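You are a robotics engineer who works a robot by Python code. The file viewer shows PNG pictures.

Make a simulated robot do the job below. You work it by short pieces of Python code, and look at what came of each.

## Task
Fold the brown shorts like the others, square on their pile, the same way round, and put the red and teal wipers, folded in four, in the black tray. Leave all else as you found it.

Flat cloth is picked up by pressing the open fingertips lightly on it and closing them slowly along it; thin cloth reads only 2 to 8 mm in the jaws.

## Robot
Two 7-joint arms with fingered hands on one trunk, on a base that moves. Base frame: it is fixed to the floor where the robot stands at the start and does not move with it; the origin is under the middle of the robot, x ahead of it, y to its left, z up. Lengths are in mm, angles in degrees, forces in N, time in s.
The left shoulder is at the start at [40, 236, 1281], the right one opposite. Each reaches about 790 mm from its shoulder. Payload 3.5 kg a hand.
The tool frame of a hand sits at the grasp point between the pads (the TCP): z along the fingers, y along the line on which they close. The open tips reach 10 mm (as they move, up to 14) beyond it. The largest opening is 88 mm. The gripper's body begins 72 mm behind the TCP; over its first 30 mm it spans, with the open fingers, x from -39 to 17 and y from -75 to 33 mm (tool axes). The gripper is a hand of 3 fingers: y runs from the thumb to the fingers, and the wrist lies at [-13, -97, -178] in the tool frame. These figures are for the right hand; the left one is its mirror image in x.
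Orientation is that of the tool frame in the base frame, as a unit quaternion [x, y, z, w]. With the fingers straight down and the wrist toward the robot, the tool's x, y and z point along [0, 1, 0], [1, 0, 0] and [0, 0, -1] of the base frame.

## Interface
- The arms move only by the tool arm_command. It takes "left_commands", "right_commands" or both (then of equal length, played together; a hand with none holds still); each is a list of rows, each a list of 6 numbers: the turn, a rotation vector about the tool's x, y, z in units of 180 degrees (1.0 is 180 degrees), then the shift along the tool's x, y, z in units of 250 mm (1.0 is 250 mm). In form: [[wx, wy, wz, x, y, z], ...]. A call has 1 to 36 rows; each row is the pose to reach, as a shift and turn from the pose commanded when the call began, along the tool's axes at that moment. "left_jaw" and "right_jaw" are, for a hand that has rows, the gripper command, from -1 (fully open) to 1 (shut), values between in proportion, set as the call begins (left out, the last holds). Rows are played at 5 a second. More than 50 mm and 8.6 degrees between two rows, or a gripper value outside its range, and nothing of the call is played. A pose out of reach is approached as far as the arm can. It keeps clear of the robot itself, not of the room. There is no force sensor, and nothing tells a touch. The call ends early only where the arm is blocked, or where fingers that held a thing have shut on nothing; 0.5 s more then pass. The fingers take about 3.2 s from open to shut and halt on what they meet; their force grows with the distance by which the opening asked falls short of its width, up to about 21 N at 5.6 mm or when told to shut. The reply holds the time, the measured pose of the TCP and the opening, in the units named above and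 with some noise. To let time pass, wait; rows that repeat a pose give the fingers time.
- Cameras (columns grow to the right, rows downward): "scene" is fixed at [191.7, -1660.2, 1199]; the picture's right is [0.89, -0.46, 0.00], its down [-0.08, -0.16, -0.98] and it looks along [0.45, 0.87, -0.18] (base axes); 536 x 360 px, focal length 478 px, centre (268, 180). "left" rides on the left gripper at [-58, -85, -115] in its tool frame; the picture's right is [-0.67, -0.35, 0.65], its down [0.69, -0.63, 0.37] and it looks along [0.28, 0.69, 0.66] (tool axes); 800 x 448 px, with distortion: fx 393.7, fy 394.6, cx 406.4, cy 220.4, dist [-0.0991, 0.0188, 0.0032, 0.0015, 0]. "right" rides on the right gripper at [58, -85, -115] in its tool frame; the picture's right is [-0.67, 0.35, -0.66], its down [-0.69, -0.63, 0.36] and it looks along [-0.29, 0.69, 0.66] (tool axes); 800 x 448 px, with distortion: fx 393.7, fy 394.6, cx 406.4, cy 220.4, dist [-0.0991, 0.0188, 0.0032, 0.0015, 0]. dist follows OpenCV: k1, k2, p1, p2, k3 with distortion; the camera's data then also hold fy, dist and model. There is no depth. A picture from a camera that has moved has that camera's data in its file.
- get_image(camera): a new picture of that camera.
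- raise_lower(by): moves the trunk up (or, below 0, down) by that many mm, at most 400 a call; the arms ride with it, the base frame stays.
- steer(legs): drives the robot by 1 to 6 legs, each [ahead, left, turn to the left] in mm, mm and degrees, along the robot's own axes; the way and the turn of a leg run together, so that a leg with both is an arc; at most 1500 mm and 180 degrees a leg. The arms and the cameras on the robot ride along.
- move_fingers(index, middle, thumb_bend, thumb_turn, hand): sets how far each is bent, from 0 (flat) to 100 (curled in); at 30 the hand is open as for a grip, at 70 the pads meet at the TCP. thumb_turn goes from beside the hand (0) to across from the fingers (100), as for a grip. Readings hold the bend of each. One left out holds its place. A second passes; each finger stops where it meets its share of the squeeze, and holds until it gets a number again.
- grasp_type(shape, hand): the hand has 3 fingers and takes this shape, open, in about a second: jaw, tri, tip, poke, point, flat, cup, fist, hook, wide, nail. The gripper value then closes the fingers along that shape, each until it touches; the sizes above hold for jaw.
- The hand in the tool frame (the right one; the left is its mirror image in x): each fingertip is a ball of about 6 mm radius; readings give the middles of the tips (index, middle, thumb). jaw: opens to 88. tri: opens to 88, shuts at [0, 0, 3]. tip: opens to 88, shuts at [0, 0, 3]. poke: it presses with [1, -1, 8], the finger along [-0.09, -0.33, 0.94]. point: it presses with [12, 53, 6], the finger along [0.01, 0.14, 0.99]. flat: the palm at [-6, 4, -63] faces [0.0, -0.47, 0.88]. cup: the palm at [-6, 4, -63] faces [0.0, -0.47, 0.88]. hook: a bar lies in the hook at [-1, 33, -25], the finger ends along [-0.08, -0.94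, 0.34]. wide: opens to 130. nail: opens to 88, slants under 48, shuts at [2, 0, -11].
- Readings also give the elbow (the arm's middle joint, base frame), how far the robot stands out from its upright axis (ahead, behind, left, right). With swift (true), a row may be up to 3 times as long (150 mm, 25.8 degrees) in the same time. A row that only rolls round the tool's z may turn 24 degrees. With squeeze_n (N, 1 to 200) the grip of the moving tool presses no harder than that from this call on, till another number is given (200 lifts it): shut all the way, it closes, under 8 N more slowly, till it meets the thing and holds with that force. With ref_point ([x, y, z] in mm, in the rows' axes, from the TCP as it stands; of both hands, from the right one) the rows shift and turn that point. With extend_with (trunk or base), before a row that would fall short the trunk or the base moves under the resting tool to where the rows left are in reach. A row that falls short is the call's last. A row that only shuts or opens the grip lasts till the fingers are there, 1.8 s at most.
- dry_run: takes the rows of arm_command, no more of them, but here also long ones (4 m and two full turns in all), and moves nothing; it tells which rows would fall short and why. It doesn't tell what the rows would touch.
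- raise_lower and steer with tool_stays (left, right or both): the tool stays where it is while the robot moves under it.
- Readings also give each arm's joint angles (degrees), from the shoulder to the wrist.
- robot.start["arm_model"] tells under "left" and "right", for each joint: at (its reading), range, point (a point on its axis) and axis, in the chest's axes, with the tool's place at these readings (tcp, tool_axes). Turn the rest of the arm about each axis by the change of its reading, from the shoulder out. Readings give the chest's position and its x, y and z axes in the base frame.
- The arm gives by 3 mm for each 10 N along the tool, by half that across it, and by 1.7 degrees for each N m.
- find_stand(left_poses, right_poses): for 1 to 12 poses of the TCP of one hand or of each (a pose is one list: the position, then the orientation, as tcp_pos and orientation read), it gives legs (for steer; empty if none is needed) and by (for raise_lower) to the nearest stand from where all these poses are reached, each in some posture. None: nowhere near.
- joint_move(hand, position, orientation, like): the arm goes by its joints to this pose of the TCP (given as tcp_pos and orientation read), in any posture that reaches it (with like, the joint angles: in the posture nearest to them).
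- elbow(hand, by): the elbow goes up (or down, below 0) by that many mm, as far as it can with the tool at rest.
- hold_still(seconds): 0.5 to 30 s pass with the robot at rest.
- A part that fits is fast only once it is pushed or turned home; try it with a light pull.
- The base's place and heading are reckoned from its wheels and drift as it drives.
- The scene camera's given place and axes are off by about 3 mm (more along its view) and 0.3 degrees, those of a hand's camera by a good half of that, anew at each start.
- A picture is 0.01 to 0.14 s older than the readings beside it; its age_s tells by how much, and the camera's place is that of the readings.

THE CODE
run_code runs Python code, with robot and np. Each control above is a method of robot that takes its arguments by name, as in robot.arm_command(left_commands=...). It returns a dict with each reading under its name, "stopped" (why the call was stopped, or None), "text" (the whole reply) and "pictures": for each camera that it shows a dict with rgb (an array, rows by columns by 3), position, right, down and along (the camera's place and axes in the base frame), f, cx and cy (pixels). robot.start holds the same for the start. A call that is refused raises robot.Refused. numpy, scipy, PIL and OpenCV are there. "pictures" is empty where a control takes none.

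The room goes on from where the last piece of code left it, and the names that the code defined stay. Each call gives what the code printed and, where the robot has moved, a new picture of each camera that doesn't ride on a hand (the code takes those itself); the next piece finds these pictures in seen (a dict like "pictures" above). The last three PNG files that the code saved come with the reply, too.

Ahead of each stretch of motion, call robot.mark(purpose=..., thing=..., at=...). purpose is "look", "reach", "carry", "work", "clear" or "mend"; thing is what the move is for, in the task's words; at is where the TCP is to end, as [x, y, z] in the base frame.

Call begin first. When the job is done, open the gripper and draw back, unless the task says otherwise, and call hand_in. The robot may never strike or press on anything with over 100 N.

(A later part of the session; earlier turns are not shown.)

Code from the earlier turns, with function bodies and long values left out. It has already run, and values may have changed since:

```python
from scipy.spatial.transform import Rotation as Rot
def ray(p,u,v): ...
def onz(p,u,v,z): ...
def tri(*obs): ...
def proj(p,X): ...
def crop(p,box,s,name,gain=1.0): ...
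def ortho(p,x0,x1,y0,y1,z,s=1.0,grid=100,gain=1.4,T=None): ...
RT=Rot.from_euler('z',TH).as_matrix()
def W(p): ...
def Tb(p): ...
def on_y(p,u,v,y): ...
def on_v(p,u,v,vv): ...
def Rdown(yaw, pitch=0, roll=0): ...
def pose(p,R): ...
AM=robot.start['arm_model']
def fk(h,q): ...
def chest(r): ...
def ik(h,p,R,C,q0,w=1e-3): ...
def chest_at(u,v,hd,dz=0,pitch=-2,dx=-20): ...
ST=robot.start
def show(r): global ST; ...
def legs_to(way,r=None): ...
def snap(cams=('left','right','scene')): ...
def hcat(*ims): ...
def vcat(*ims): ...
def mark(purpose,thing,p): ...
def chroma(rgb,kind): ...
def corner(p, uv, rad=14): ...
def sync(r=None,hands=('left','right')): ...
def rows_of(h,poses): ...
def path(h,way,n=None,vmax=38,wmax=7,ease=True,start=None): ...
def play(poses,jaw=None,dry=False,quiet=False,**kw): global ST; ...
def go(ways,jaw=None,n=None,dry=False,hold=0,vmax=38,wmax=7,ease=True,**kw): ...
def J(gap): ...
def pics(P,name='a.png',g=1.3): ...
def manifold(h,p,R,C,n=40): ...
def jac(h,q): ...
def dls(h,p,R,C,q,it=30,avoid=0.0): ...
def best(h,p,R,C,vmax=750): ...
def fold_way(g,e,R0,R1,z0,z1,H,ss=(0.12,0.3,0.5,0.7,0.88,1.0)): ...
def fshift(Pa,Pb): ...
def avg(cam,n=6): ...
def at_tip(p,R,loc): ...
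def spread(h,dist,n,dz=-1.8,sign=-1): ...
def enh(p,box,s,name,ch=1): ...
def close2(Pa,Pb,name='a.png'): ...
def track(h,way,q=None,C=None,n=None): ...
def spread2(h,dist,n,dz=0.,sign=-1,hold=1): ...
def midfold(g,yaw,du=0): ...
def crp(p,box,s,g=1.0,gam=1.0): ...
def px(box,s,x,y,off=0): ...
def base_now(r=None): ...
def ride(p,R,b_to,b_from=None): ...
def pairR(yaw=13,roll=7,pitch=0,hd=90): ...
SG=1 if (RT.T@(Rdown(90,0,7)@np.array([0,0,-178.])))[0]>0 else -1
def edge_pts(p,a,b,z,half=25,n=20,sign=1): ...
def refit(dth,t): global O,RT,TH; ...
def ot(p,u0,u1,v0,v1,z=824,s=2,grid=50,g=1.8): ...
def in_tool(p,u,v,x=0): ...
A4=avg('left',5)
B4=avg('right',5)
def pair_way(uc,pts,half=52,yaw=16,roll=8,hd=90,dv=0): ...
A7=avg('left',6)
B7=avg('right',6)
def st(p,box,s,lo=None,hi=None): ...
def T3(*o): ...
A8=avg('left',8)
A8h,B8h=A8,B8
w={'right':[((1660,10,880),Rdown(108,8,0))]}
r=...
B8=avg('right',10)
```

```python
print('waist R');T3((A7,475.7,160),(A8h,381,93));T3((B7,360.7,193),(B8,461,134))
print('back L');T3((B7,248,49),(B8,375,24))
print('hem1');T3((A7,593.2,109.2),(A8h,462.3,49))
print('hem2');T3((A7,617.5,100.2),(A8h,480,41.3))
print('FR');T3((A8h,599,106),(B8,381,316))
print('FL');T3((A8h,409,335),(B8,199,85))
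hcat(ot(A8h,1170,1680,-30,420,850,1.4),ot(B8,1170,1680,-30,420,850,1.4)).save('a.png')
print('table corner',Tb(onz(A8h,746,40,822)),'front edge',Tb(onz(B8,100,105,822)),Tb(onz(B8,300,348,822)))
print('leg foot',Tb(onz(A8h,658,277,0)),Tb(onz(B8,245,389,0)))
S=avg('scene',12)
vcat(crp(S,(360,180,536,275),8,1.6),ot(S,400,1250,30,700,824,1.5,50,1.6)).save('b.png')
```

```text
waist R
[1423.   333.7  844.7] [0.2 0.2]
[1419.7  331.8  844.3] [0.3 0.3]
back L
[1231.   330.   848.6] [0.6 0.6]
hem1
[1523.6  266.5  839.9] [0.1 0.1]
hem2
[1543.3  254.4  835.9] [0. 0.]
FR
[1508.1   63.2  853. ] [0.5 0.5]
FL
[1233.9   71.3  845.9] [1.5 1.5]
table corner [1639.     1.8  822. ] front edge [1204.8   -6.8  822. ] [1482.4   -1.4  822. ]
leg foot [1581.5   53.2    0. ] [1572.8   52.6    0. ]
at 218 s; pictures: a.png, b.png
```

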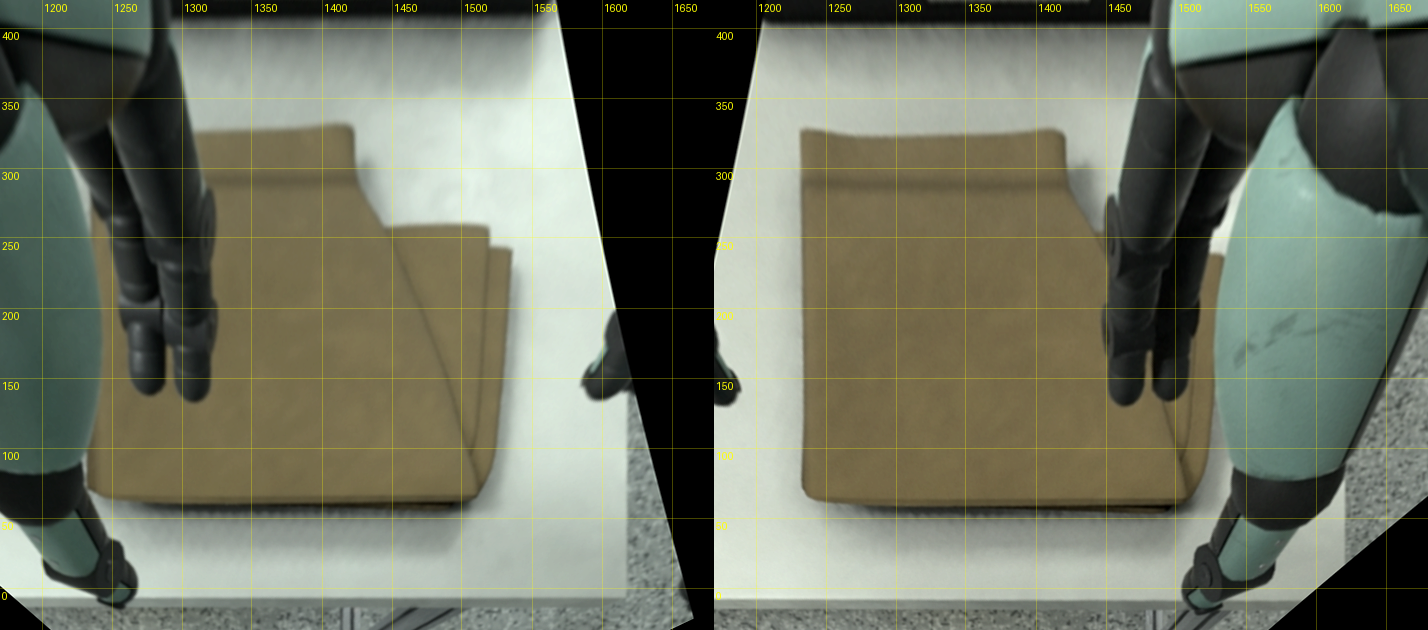

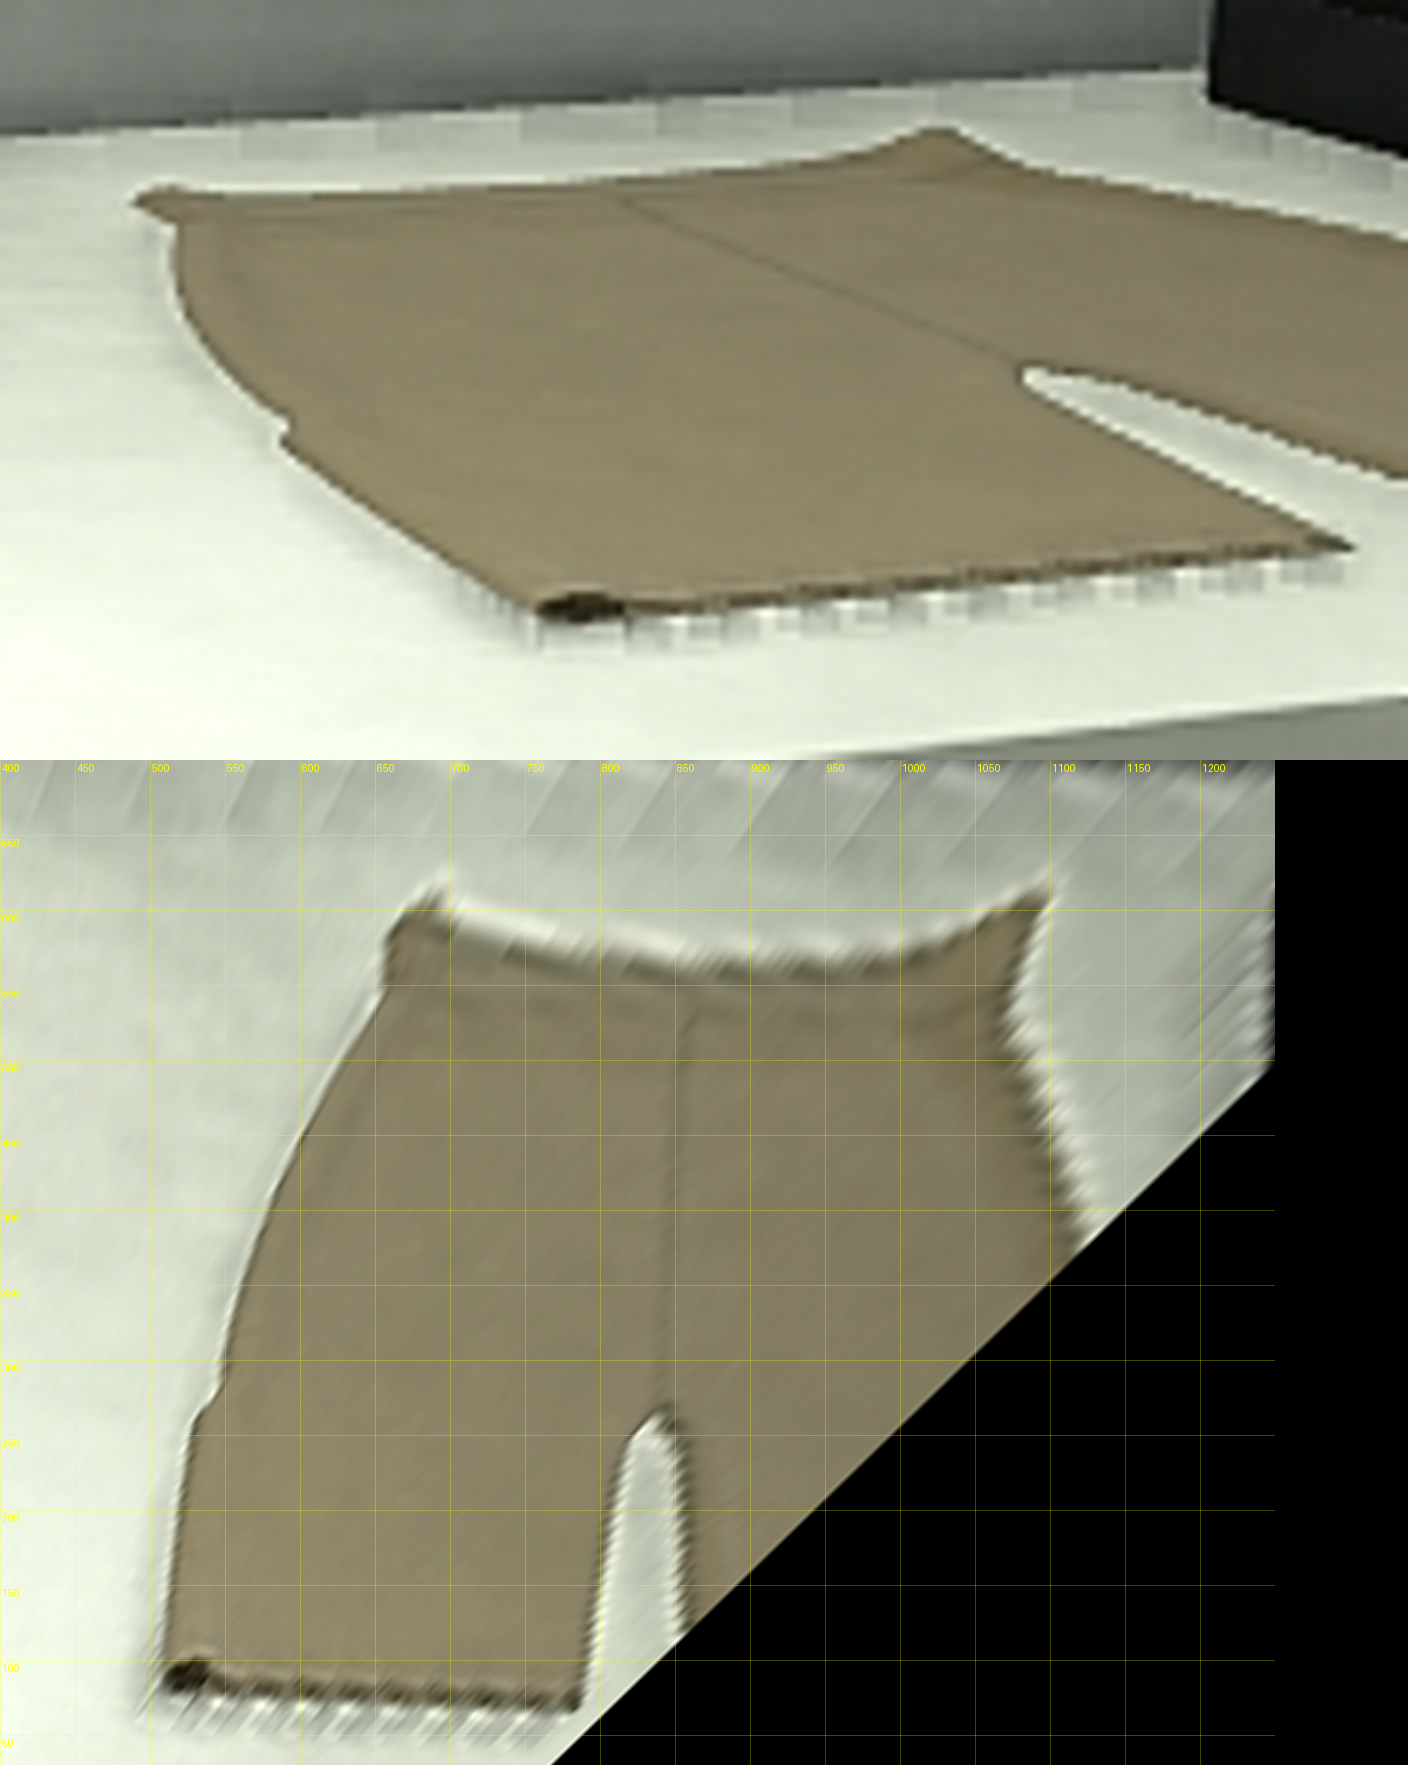

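```python
PILE=dict(bl=(1231,331),wr=(1421,333),fl=(1234,68),fr=(1508,63),h1=(1523,266),h2=(1543,254),corner=(1639,2))
mark('reach','brown shorts',(800,60,1040))
r=robot.steer(legs=legs_to([(850,-335,90)]));sync(r);show(r)
A9=avg('left',8);B9=avg('right',8)
pics({'left':A9,'right':B9},'c.png',1.5)
vcat(ot(A9,400,1250,-30,760,825,1.1,50,1.6),ot(B9,400,1250,-30,760,825,1.1,50,1.6)).save('a.png')
```

```text
stopped None t 221.7
left T [ 705.7 -130.4 1041.9] gap 54.5 elbow [ 379.4 -235.7 1163. ] q [  98.    76.5  -47.6  135.6  125.9 -103.8  106.1] bend [44.0, 45.0, 47.0, 99.0]
right T [ 856.6 -131.3 1043. ] gap 57.8 elbow [1185.4 -158.4 1167. ] q [ 107.2   51.3  -54.2  127.1  122.9 -115.   127.2] bend [44.0, 45.0, 43.0, 100.0]
base [ 836.5 -525.8] 89.75 chest [ 834.6 -485.9 1079.8] pitch 13.179351927938942 [-161.0, 293.0]
at 222 s; pictures: scene, c.png, a.png
```

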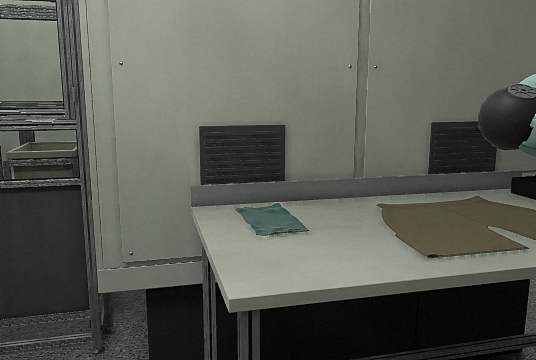

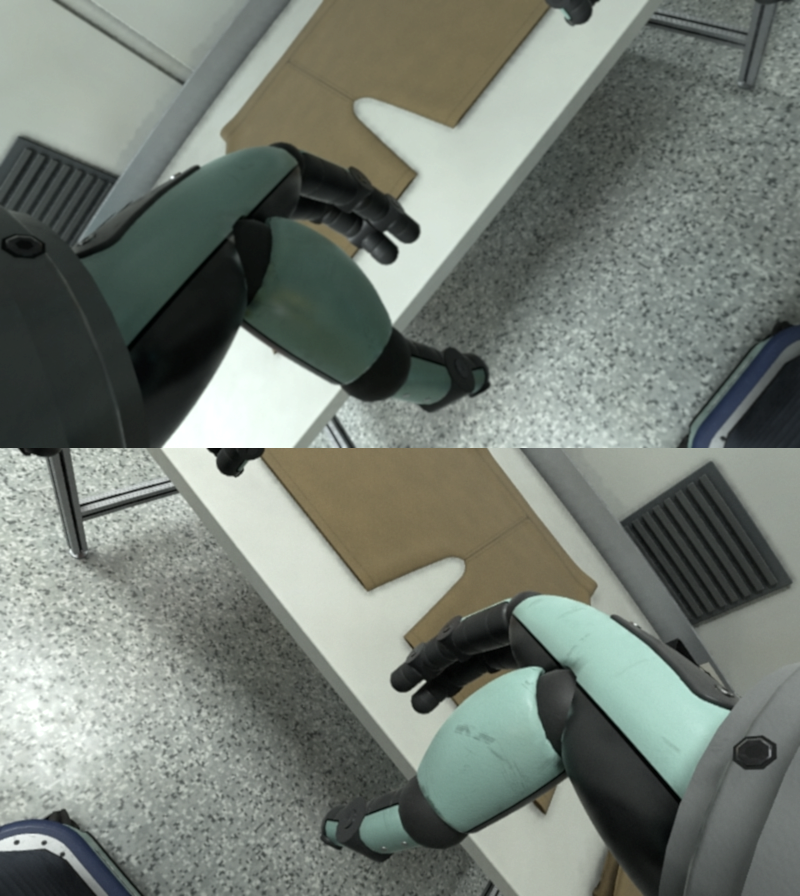

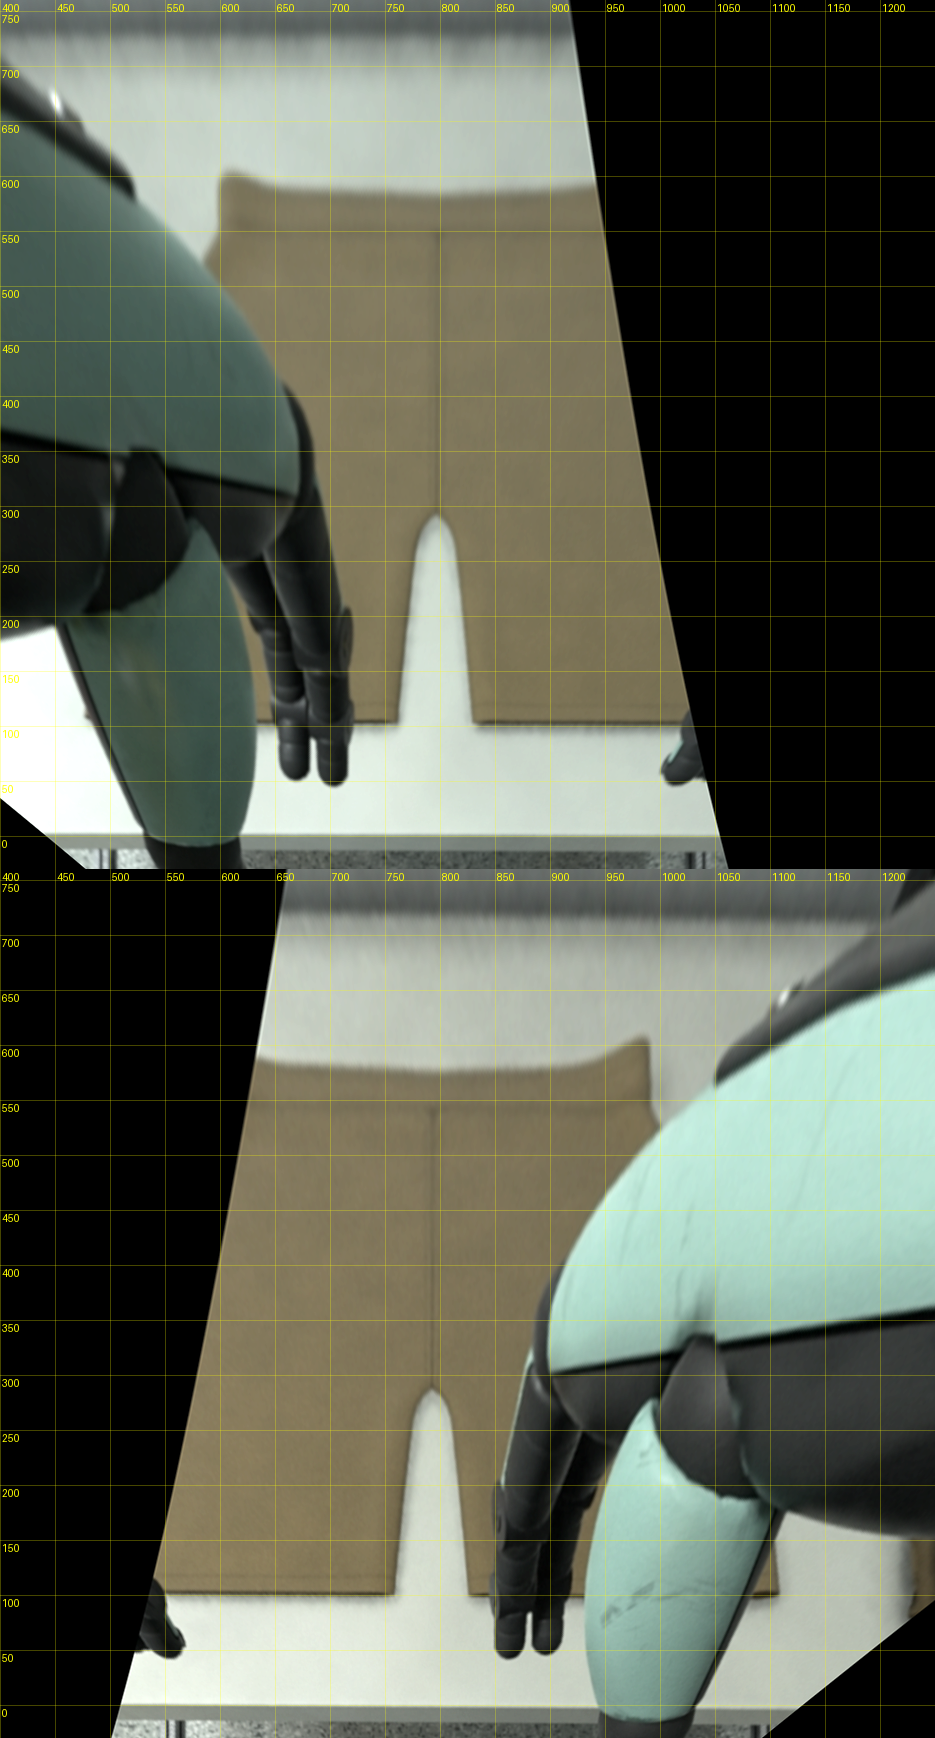

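```python
_sync0=sync
def sync(r=None,hands=('left','right')):
    global ST
    if r is not None and 'left_tcp_pos' in r: ST=r
    _sync0(r,hands)
print(SG,AM['left']['range'],AM['right']['range'])
TK=np.array([[0,-20,1268,-2],[-180,42,1080,13.2],[-250,76,1000,20],[-305,106,932,26.3]])[::-1]
def CH(u,v,hd,tr): 
    dx,z,pt=[np.interp(tr,TK[:,0],TK[:,i]) for i in (1,2,3)];return chest_at(u,v,hd,z-1268,pt,dx)
def Rlean(yaw,th,pitch=0):
    # th>0: hand leans toward +u (fingers point to -u)
    return RT@Rot.from_euler('y',th,degrees=True).as_matrix()@RT.T@Rdown(yaw,pitch,0)
print(RT.T@Rlean(90,40)[:,2])
def segd(a,b,c,d):
    t=np.linspace(0,1,12)[:,None];P=a+(b-a)*t;Q=c+(d-c)*t;return np.linalg.norm(P[:,None]-Q[None],axis=2).min()
qL0=np.array([115,40,-48,70,97,-97,68.]);qR0=np.array([90,54,-44,125,94,-105,105.])
def evalp(base,L,Rr,qL=qL0,qR=qR0,pr=True):
    C=CH(*base)
    ql,el,pl=dls('left',W(L[0]),L[1],C,qL.copy(),it=60,avoid=2);qr,er,prr=dls('right',W(Rr[0]),Rr[1],C,qR.copy(),it=60,avoid=2)
    pl=np.array(pl);prr=np.array(prr)
    dmin=min(segd(pl[i],pl[j],prr[k],prr[l]) for i,j in((1,3),(3,5)) for k,l in((1,3),(3,5)))
    wr=(prr[5]-C[0])@C[1]
    if pr: print(base,'L e%.0f'%el,ql.round(),'elb',Tb(pl[3]).round(),'| R e%.0f'%er,qr.round(),'elb',Tb(prr[3]).round(),'arm-arm %.0f'%dmin,'Rwrist in chest',wr.round())
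    return ql,qr,el,er
for b in [(380,-250,55,-250),(420,-250,55,-250),(380,-250,45,-250),(400,-240,65,-250),(420,-230,55,-180),(380,-230,55,-180)]:
    evalp(b,((620,540,831),Rlean(85,0)),((497,146,831),Rlean(92,0)))
```

```text
1 [[-66.0, 170.0], [-23.0, 147.0], [-147.0, 147.0], [2.0, 144.0], [-164.0, 164.0], [-164.0, 164.0], [-172.0, 172.0]] [[-66.0, 170.0], [-23.0, 147.0], [-147.0, 147.0], [2.0, 144.0], [-164.0, 164.0], [-164.0, 164.0], [-172.0, 172.0]]
[-0.6  0.  -0.8]
(380, -250, 55, -250) L e0 [ 98.  43. -60.  50.  76. -90.  86.] elb [361. 285. 987.] | R e0 [ 102.   20.  -67.  119.   87. -114.  116.] elb [791.  -5. 964.] arm-arm 219 Rwrist in chest [228.  63.  92.]
(420, -250, 55, -250) L e0 [ 94.  51. -59.  61.  78. -92.  89.] elb [354. 296. 984.] | R e0 [ 105.   13.  -69.  115.   87. -115.  121.] elb [796.  12. 972.] arm-arm 197 Rwrist in chest [206.  96.  84.]
(380, -250, 45, -250) L e0 [ 89.  63. -57.  68.  80. -94.  94.] elb [344. 315. 988.] | R e0 [ 103.    8.  -66.  109.   83. -109.  105.] elb [777. -50. 955.] arm-arm 198 Rwrist in chest [213. 118.  87.]
(400, -240, 65, -250) L e0 [106.  25. -62.  32.  74. -83.  77.] elb [385. 253. 995.] | R e0 [ 103.   28.  -69.  129.   93. -121.  133.] elb [799.  60. 983.] arm-arm 208 Rwrist in chest [217.  20.  88.]
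(420, -230, 55, -180) L e0 [ 84.  41. -63.  49.  69. -79.  85.] elb [ 367.  276. 1032.] | R e0 [  87.   12.  -76.  113.   70. -106.  113.] elb [792. -18. 993.] arm-arm 210 Rwrist in chest [250.  84. -14.]
(380, -230, 55, -180) L e0 [ 89.  30. -63.  31.  69. -74.  78.] elb [ 387.  253. 1038.] | R e0 [  83.   19.  -73.  117.   69. -105.  107.] elb [784. -41. 982.] arm-arm 213 Rwrist in chest [273.  51.  -9.]
at 222 s; pictures: none, as the robot has not moved
```

```python
c0=795
def fold_pose(t,thL=30,thR=50,aF=175,aN=298,vF=540,vN=146):
    def one(a,v):
        h=1-abs(1-t);return (c0+a*(t-1),v,831+max(a*h,22*min(1,t)))
    sL=np.interp(t,[0,1,2],[0,thL*0.4,thL]);sR=np.interp(t,[0,1,2],[0,thR*0.7,thR])
    return (one(aF,vF),Rlean(85,sL)),(one(aN,vN),Rlean(92,sR))
for b in [(420,-250,50,-250),(440,-250,45,-250)]:
    ql,qr=qL0,qR0
    for t in (0,.25,.5,.75,1,1.2):
        print(t,end=' ');ql,qr,_,_=evalp(b,*fold_pose(t),ql,qr)
for b in [(800,-250,55,-250),(760,-250,50,-250),(820,-240,65,-250)]:
    ql,qr=qL0,qR0
    for t in (0.75,1,1.25,1.5,1.75,2):
        print(t,end=' ');ql,qr,_,_=evalp(b,*fold_pose(t),ql,qr)
```

```text
0 (420, -250, 50, -250) L e0 [ 90.  61. -57.  70.  80. -93.  92.] elb [347. 309. 985.] | R e0 [ 105.    7.  -68.  110.   85. -113.  115.] elb [791. -11. 966.] arm-arm 183 Rwrist in chest [197. 121.  81.]
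0.25 (420, -250, 50, -250) L e0 [  99.   52.  -58.   55.   81. -100.   89.] elb [ 409.  299. 1008.] | R e0 [ 103.   23.  -54.  117.   95. -108.  105.] elb [866. -50. 982.] arm-arm 275 Rwrist in chest [235.  44. 169.]
0.5 (420, -250, 50, -250) L e0 [111.  36. -60.  27.  78. -98.  76.] elb [ 493.  259. 1043.] | R e0 [ 101.   35.  -40.  113.  108. -104.   92.] elb [915. -94. 997.] arm-arm 318 Rwrist in chest [273. -33. 253.]
0.75 (420, -250, 50, -250) L e42 [ 115.   33.  -51.   27.   67. -106.   78.] elb [ 541.  210. 1080.] | R e0 [ 102.   43.  -30.  101.  123. -104.   80.] elb [ 939. -127. 1018.] arm-arm 329 Rwrist in chest [ 311. -109.  333.]
1 (420, -250, 50, -250) L e98 [ 120.   31.  -50.   27.   62. -111.   79.] elb [ 547.  194. 1104.] | R e0 [ 107.   46.  -26.   81.  137. -110.   71.] elb [ 943. -140. 1052.] arm-arm 376 Rwrist in chest [ 350. -183.  410.]
1.2 (420, -250, 50, -250) L e126 [ 118.   29.  -54.   27.   61. -109.   81.] elb [ 559.  187. 1087.] | R e0 [  96.   48.  -21.   79.  137. -109.   61.] elb [ 958. -159. 1003.] arm-arm 387 Rwrist in chest [ 412. -234.  362.]
0 (440, -250, 45, -250) L e0 [ 83.  74. -55.  80.  82. -92.  94.] elb [343. 316. 994.] | R e0 [ 107.   -1.  -68.  103.   83. -110.  110.] elb [786. -28. 965.] arm-arm 148 Rwrist in chest [173. 160.  72.]
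0.25 (440, -250, 45, -250) L e0 [  93.   66.  -56.   69.   85. -102.   93.] elb [ 400.  315. 1007.] | R e0 [ 105.   14.  -55.  110.   93. -107.  102.] elb [861. -60. 980.] arm-arm 252 Rwrist in chest [217.  89. 163.]
0.5 (440, -250, 45, -250) L e0 [ 103.   55.  -57.   52.   84. -108.   88.] elb [ 466.  300. 1030.] | R e0 [ 104.   25.  -42.  108.  106. -105.   91.] elb [911. -97. 995.] arm-arm 340 Rwrist in chest [261.  18. 249.]
0.75 (440, -250, 45, -250) L e5 [ 117.   36.  -58.   16.   75. -101.   71.] elb [ 578.  223. 1080.] | R e0 [ 105.   33.  -31.   97.  120. -105.   80.] elb [ 938. -127. 1017.] arm-arm 317 Rwrist in chest [305. -52. 331.]
1 (440, -250, 45, -250) L e66 [ 119.   36.  -49.   23.   63. -111.   75.] elb [ 587.  200. 1110.] | R e0 [ 110.   37.  -26.   78.  134. -110.   71.] elb [ 944. -141. 1053.] arm-arm 364 Rwrist in chest [ 349. -121.  410.]
1.2 (440, -250, 45, -250) L e96 [ 117.   33.  -50.   23.   59. -110.   77.] elb [ 600.  193. 1095.] | R e0 [ 100.   38.  -22.   76.  133. -110.   62.] elb [ 960. -159. 1003.] arm-arm 378 Rwrist in chest [ 416. -168.  364.]
0.75 (800, -250, 55, -250) L e0 [  90.   89.  -49.   84.   99. -106.   76.] elb [ 552.  264. 1054.] | R e0 [ 130.    0.  -45.   92.  100. -104.  124.] elb [1075.   23. 1091.] arm-arm 249 Rwrist in chest [ 96. 161. 255.]
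1 (800, -250, 55, -250) L e0 [ 101.   79.  -50.   76.  100. -121.   80.] elb [ 606.  284. 1063.] | R e0 [ 127.   12.  -35.   96.  108. -104.  120.] elb [1141.   11. 1099.] arm-arm 347 Rwrist in chest [128.  82. 329.]
1.25 (800, -250, 55, -250) L e0 [ 100.   71.  -54.   75.   95. -121.   84.] elb [ 642.  294. 1046.] | R e0 [ 107.   20.  -35.  113.  103. -101.  117.] elb [1214.   -4. 1007.] arm-arm 359 Rwrist in chest [201.  14. 268.]
1.5 (800, -250, 55, -250) L e0 [ 100.   62.  -58.   70.   90. -121.   86.] elb [ 687.  300. 1028.] | R e0 [ 86.  27. -31. 122.  98. -97. 104.] elb [1261.  -56.  908.] arm-arm 401 Rwrist in chest [274. -54. 206.]
1.75 (800, -250, 55, -250) L e0 [ 100.   52.  -62.   60.   84. -118.   85.] elb [ 740.  296. 1008.] | R e0 [ 66.  31. -24. 121.  98. -91.  83.] elb [1277. -131.  827.] arm-arm 428 Rwrist in chest [ 346. -121.  144.]
2 (800, -250, 55, -250) L e0 [ 103.   38.  -66.   41.   77. -113.   79.] elb [ 810.  275. 1002.] | R e0 [ 54.  34. -16. 113. 106. -87.  62.] elb [1279. -185.  794.] arm-arm 440 Rwrist in chest [ 412. -188.  102.]
0.75 (760, -250, 50, -250) L e0 [  89.   93.  -51.   86.  101. -107.   80.] elb [ 541.  275. 1061.] | R e0 [ 128.    1.  -43.   93.  101. -103.  118.] elb [1067.   -0. 1081.] arm-arm 258 Rwrist in chest [106. 152. 259.]
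1 (760, -250, 50, -250) L e0 [ 100.   82.  -51.   77.  102. -122.   84.] elb [ 597.  294. 1066.] | R e0 [ 124.   12.  -33.   95.  110. -103.  113.] elb [1126.  -17. 1088.] arm-arm 358 Rwrist in chest [144.  78. 335.]
1.25 (760, -250, 50, -250) L e0 [  99.   74.  -55.   75.   97. -123.   88.] elb [ 635.  304. 1049.] | R e0 [ 105.   19.  -33.  109.  105. -100.  108.] elb [1192.  -39.  995.] arm-arm 373 Rwrist in chest [223.  14. 276.]
1.5 (760, -250, 50, -250) L e0 [  99.   65.  -59.   69.   91. -122.   89.] elb [ 681.  308. 1030.] | R e0 [ 85.  24. -29. 115. 102. -97.  94.] elb [1228.  -91.  901.] arm-arm 416 Rwrist in chest [301. -49. 216.]
1.75 (760, -250, 50, -250) L e0 [  99.   54.  -62.   58.   85. -119.   87.] elb [ 737.  302. 1010.] | R e0 [ 68.  28. -22. 113. 103. -93.  74.] elb [1235. -154.  829.] arm-arm 430 Rwrist in chest [ 379. -112.  156.]
2 (760, -250, 50, -250) L e0 [ 103.   40.  -66.   38.   77. -113.   79.] elb [ 809.  275. 1003.] | R e0 [ 59.  30. -16. 103. 110. -92.  56.] elb [1235. -193.  802.] arm-arm 440 Rwrist in chest [ 449. -175.  116.]
0.75 (820, -240, 65, -250) L e0 [  98.   74.  -52.   79.   96. -109.   76.] elb [ 557.  264. 1044.] | R e0 [ 131.    9.  -48.   99.  104. -108.  136.] elb [1082.   75. 1109.] arm-arm 260 Rwrist in chest [102. 128. 257.]
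1 (820, -240, 65, -250) L e0 [ 107.   65.  -54.   70.   97. -119.   78.] elb [ 611.  276. 1066.] | R e0 [ 127.   22.  -38.  105.  112. -108.  133.] elb [1155.   63. 1116.] arm-arm 357 Rwrist in chest [120.  41. 326.]
1.25 (820, -240, 65, -250) L e0 [ 106.   57.  -58.   67.   92. -118.   81.] elb [ 649.  283. 1049.] | R e0 [ 107.   31.  -35.  123.  105. -104.  131.] elb [1234.   52. 1026.] arm-arm 372 Rwrist in chest [181. -35. 261.]
1.5 (820, -240, 65, -250) L e0 [ 106.   48.  -62.   61.   87. -116.   82.] elb [ 696.  284. 1032.] | R e0 [ 83.  39. -28. 134.  99. -99. 117.] elb [1292.   -5.  919.] arm-arm 411 Rwrist in chest [ 243. -110.  195.]
1.75 (820, -240, 65, -250) L e0 [ 106.   36.  -66.   47.   80. -112.   79.] elb [ 755.  274. 1014.] | R e0 [ 57.  42. -17. 135.  97. -90.  92.] elb [1313. -100.  827.] arm-arm 421 Rwrist in chest [ 304. -184.  129.]
2 (820, -240, 65, -250) L e4 [111.  17. -70.  15.  73. -99.  65.] elb [ 866.  212. 1013.] | R e0 [ 41.  43.  -6. 127. 105. -84.  68.] elb [1311. -174.  790.] arm-arm 401 Rwrist in chest [ 357. -258.   82.]
at 222 s; pictures: none, as the robot has not moved
```

```python
def ok_pose(b,L,Rr,ql,qr):
    C=CH(*b)
    ql,el,pl=dls('left',W(L[0]),L[1],C,ql.copy(),it=40,avoid=1.5);qr,er,prr=dls('right',W(Rr[0]),Rr[1],C,qr.copy(),it=40,avoid=1.5)
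    pl=np.array(pl);prr=np.array(prr)
    dmin=min(segd(pl[i],pl[j],prr[k],prr[l]) for i,j in((1,3),(3,5)) for k,l in((1,3),(3,5)))
    fa=np.array([((prr[3]*(1-s)+prr[5]*s)-C[0])@C[1] for s in np.linspace(0,1,8)])
    def bd(lo,hi): return np.linalg.norm(np.maximum(0,np.maximum(np.array(lo)-fa,fa-np.array(hi))),axis=1).min()
    dh=bd((-30,-100,170),(65,100,310));dc=bd((-100,-170,-250),(105,170,70))
    reach=np.linalg.norm(pl[5]-pl[1])
    good=el<1 and er<1 and ql[3]>28 and qr[3]<138 and dmin>175 and dh>95 and dc>85 and qr[1]>-8
    return good,ql,qr,(round(ql[3]),round(dmin),round(dh),round(dc))
ts=np.arange(0,2.01,0.125)
for hd in (30,40,50):
    for u in (380,420,460,640,680,720,760):
        ql,qr=qL0,qR0;s=''
        for t in ts:
            g,a,b,info=ok_pose((u,-220,hd,-180),*fold_pose(t,25,50),ql,qr)
            if info[0]>25: ql=a
            qr=b;s+='#' if g else '.'
        print(hd,u,s)
```

```text
30 380 #######..........
30 420 .#######.........
30 460 ..########.......
30 640 .....###########.
30 680 ......###########
30 720 .......##########
30 760 .......##########
40 380 #####............
40 420 ######...........
40 460 .#######.........
40 640 .....##########..
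40 680 .....###########.
40 720 ......###########
40 760 .......##########
50 380 ###..............
50 420 ####.............
50 460 ######...........
50 640 ....#########....
50 680 .....#########...
50 720 .....##########..
50 760 ......###########
at 222 s; pictures: none, as the robot has not moved
```

```python
mark('reach','brown shorts',(620,540,900))
r=robot.steer(legs=legs_to([(392,-228,33)]));sync(r);show(r)
A9=avg('left',6);B9=avg('right',6)
pics({'left':A9,'right':B9},'c.png',1.5)
vcat(ot(A9,400,1700,-30,760,825,1.0,50,1.6),ot(B9,400,1700,-30,760,825,1.0,50,1.6)).save('a.png')
```

```text
stopped None t 225.0
left T [ 665.4   89.3 1042.4] gap 54.5 elbow [ 405.7  315.6 1163. ] q [  98.1   76.4  -47.6  135.6  125.9 -103.8  106.1] bend [44.0, 45.0, 47.0, 99.0]
right T [ 743.1  -40.2 1043. ] gap 57.8 elbow [ 889.6 -333.3 1167. ] q [ 107.1   51.3  -54.2  127.2  123.  -115.   127.2] bend [44.0, 45.0, 43.0, 100.0]
base [ 393.9 -226.3] 30.950000000000003 chest [ 428.5 -205.2 1079.8] pitch 13.173467427802487 [-161.0, 293.0]
at 225 s; pictures: scene, c.png, a.png
```

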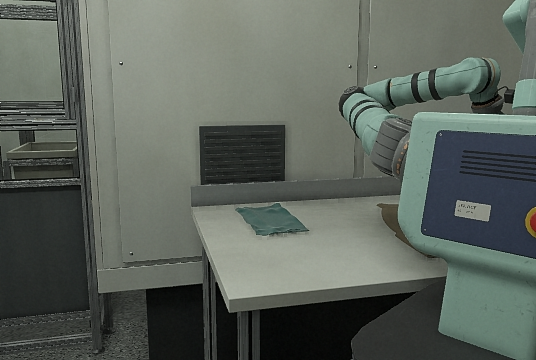

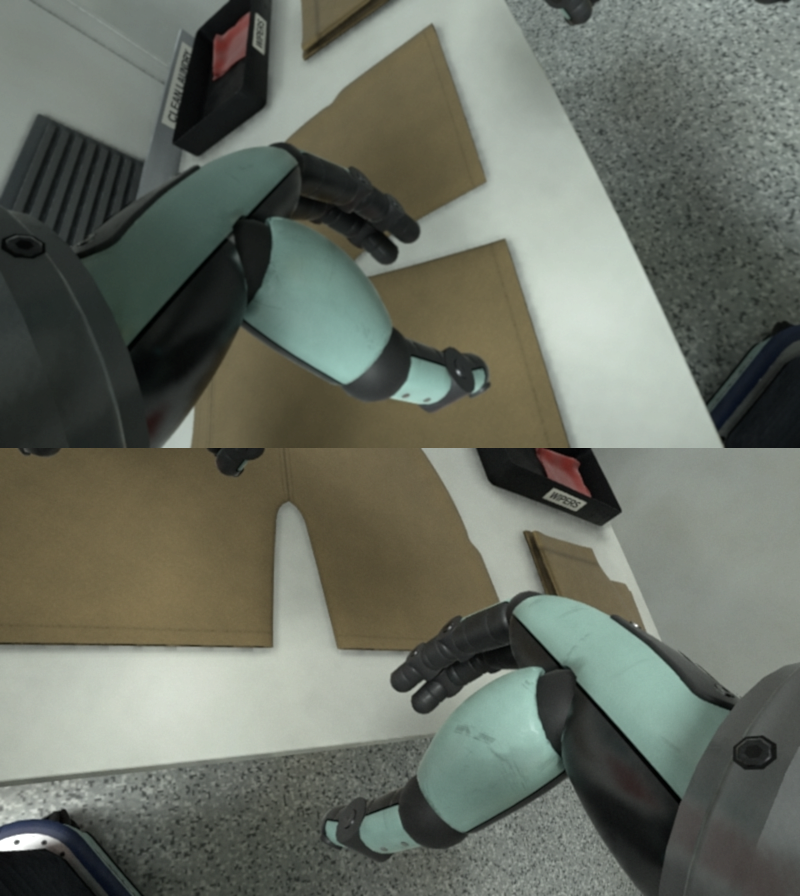

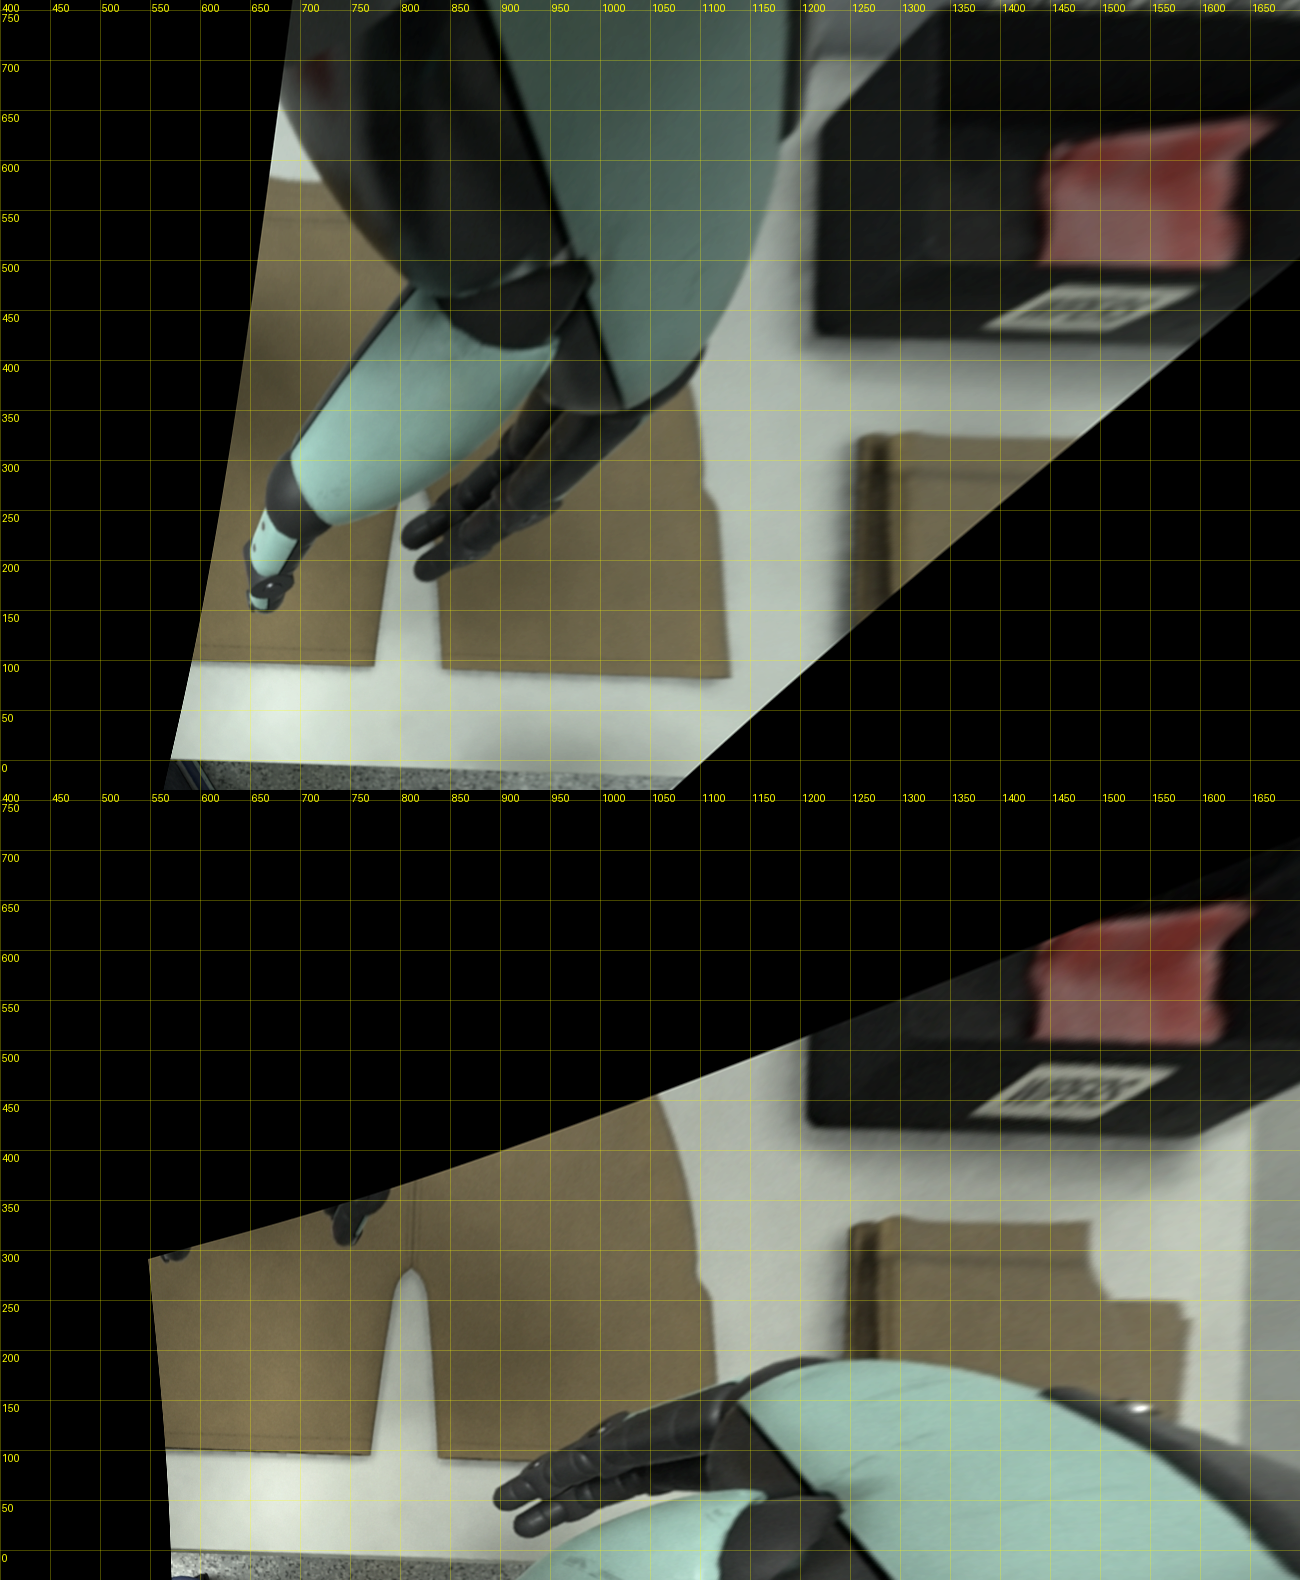

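```python
for p,a,b in ((A9,(620,0),(1050,-15)),(B9,(600,0),(860,-9))):
    E=edge_pts(p,a,b,822,half=14,n=14,sign=-1);k=np.polyfit(E[:,0],E[:,1],1);print(np.degrees(k[0]),np.polyval(k,800),np.abs(np.polyval(k,E[:,0])-E[:,1]).max())
refit(-1.9,(8,18.5));show(ST)
print(Tb(onz(B9,288,501-448,824)),Tb(onz(B9,272,646-448,824)),Tb(onz(B9,339,649-448,824)),Tb(onz(A9,506,239,824)),Tb(onz(A9,485,181,824)),Tb(onz(A9,433,24,826)))
def fold_pose(t,thL=25,thR=50,aF=175,aN=298,vF=540,vN=146,yL=80,yR=88):
    def one(a,v):
        h=1-abs(1-t);return (c0+a*(t-1),v,831+max(a*h,22*min(1,t)))
    sL=np.interp(t,[0,1,2],[0,thL*0.4,thL]);sR=np.interp(t,[0,1,2],[0,thR*0.7,thR])
    return (one(aF,vF),Rlean(yL,sL)),(one(aN,vN),Rlean(yR,sR))
b1=base_now();b2=(695,-222,35)
L0,R0=fold_pose(0)
wl=[((620,400,1000),Rlean(60,0)),((620,540,890),L0[1]),L0]+[fold_pose(t)[0] for t in (.25,.5,.72)]
wr=[((560,100,980),Rlean(70,0)),((497,146,890),R0[1]),R0]+[fold_pose(t)[1] for t in (.25,.5,.72)]
l,r_=fold_pose(.72)
wl+=[ride(*l,b2,b1)]+[ride(*fold_pose(t)[0],b2,b1) for t in (1,1.25,1.5,1.75,2)]
wr+=[ride(*r_,b2,b1)]+[ride(*fold_pose(t)[1],b2,b1) for t in (1,1.25,1.5,1.75,2)]
def dry2(wl=None,wr=None):
    d={}
    if wl: d['left']=[(W(p),R) for p,R in wl]
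    if wr: d['right']=[(W(p),R) for p,R in wr]
    return play(d,dry=True)
dry2(wl,wr)
```

```text
-2.0196351701384683 -6.909531435571584 0.6855772416996277
-1.9833154446836185 -5.422178523478479 8.881784197001252e-15
stopped None t 225.0
left T [ 654.7   92.6 1042.4] gap 54.5 elbow [ 387.6  310.1 1163. ] q [  98.1   76.4  -47.6  135.6  125.9 -103.8  106.1] bend [44.0, 45.0, 47.0, 99.0]
right T [ 736.7  -34.3 1043. ] gap 57.8 elbow [ 892.8 -322.4 1167. ] q [ 107.1   51.3  -54.2  127.2  123.  -115.   127.2] bend [44.0, 45.0, 43.0, 100.0]
base [ 393.8 -231.8] 32.85 chest [ 427.7 -209.7 1079.8] pitch 13.173467427802487 [-161.0, 293.0]
[793.4 290.6 824. ] [758.9 103.1 824. ] [829.  101.2 824. ] [761.9 100.  824. ] [832.5 101.9 824. ] [1113.4   99.6  826. ]
['every row is in reach']
at 225 s; pictures: scene
```

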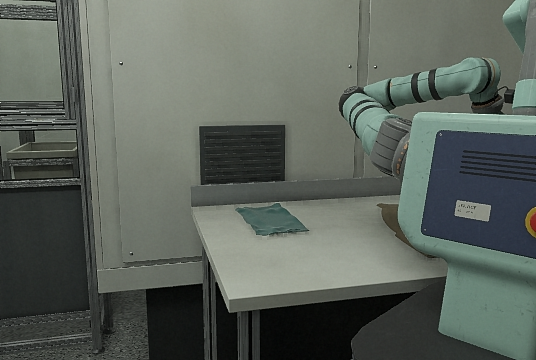

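```python
mark('reach','brown shorts',(620,540,831))
w={'left':[((625,300,1015),Rlean(45,0,-4)),((620,470,950),Rlean(70,0)),((620,535,885),L0[1])],
   'right':[((690,10,1030),Rlean(55,0,-4)),((560,110,960),Rlean(76,0)),((497,142,885),R0[1])]}
if go(w,dry=True):
    r=go(w,jaw={'left':J(60),'right':J(60)},vmax=36,quiet=True);show(r)
A9=avg('left',6);B9=avg('right',6)
pics({'left':A9,'right':B9},'c.png',1.5)
hcat(ot(A9,540,780,430,670,826,3,20,1.6),ot(B9,420,660,50,290,826,3,20,1.6)).save('a.png')
```

```text
['every row is in reach']
stopped None t 229.8
left T [619.3 536.9 884.3] gap 58.6 elbow [ 326.8  321.7 1086. ] q [ 67.9  82.2 -55.5  80.5  81.7 -82.9  92.6] bend [43.0, 43.0, 44.0, 99.0]
right T [497.3 144.1 883.7] gap 61.8 elbow [ 748.  -108.9 1061. ] q [103.2  -2.5 -73.9  98.4  76.8 -92.   97.1] bend [43.0, 43.0, 41.0, 99.0]
base [ 393.8 -231.8] 32.85 chest [ 425.8 -206.6 1080.3] pitch 13.149930841064034 [-161.0, 293.0]
at 230 s; pictures: scene, c.png, a.png
```

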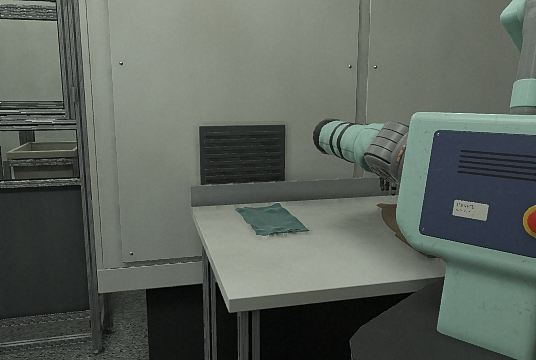

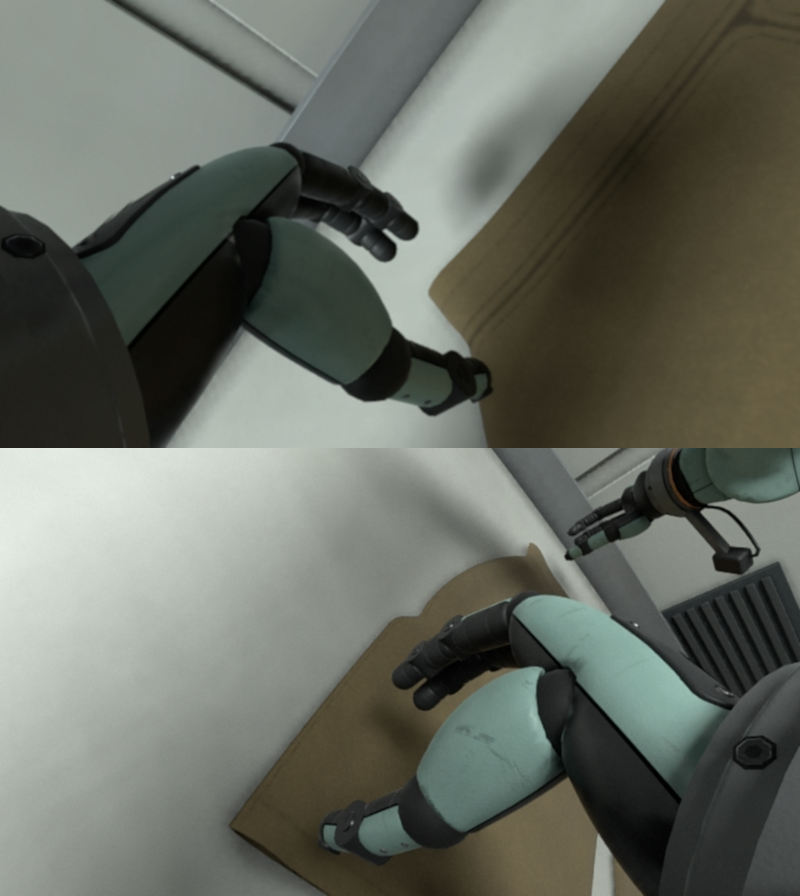

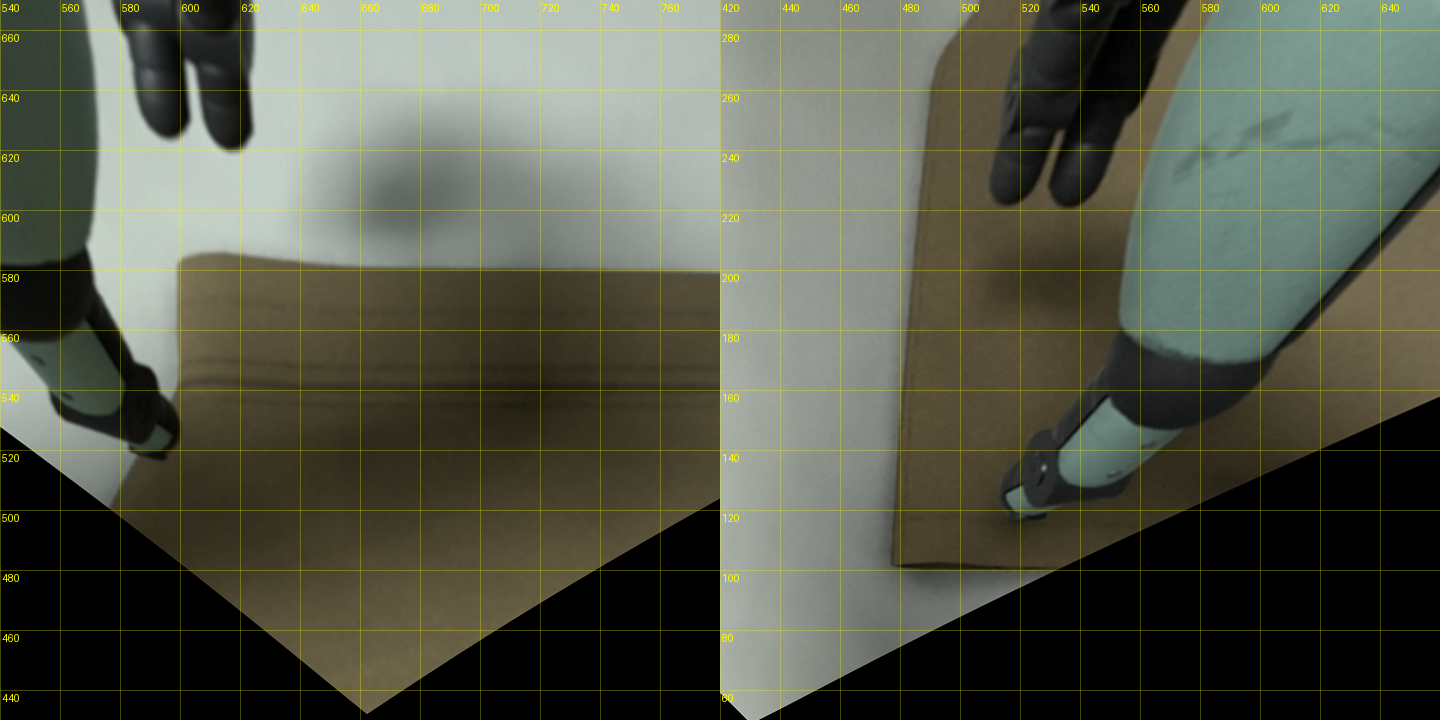

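```python
RF=Rlean(80,0,1.0);RN=Rlean(88,0,1.0)
F0=np.array([614.5,540,830.2]);N0=np.array([496,143,830.2])
w={'left':[(F0+[0,0,14],RF),(F0,RF)],'right':[(N0+[0,0,14],RN),(N0,RN)]}
r=go(w,jaw={'left':J(55),'right':J(54)},vmax=13,hold=1)
A9=avg('left',3);B9=avg('right',3)
vcat(crp(A9,(300,150,620,448),3,1.7),crp(B9,(180,150,500,448),3,1.7)).save('a.png')
```

```text
stopped None t 231.9
left T [614.5 541.4 831.6] gap 54.8 elbow [ 327.8  321.9 1063. ] q [ 62.8  79.8 -57.   79.   74.2 -74.9  93.7] bend [45.0, 45.0, 46.0, 99.0]
right T [496.  144.2 831.8] gap 43.2 elbow [ 742.6 -102.9 1077. ] q [108.1  -2.8 -86.2  96.7  70.1 -77.1 101.2] bend [53.0, 50.0, 51.0, 100.0]
base [ 393.8 -231.8] 32.85 chest [ 425.6 -208.2 1079.7] pitch 13.132279883485417 [-161.0, 293.0]
left err [0.  1.4 1.4] tips [[-4.6, 32.9, 3.0], [10.1, 34.4, 3.3], [-0.1, -33.8, 1.8]]
right err [0.  1.2 1.6] tips [[5.1, 25.8, 3.2], [-8.5, 29.0, 1.5], [-0.2, -26.1, 2.3]]
at 232 s; pictures: scene, a.png
```

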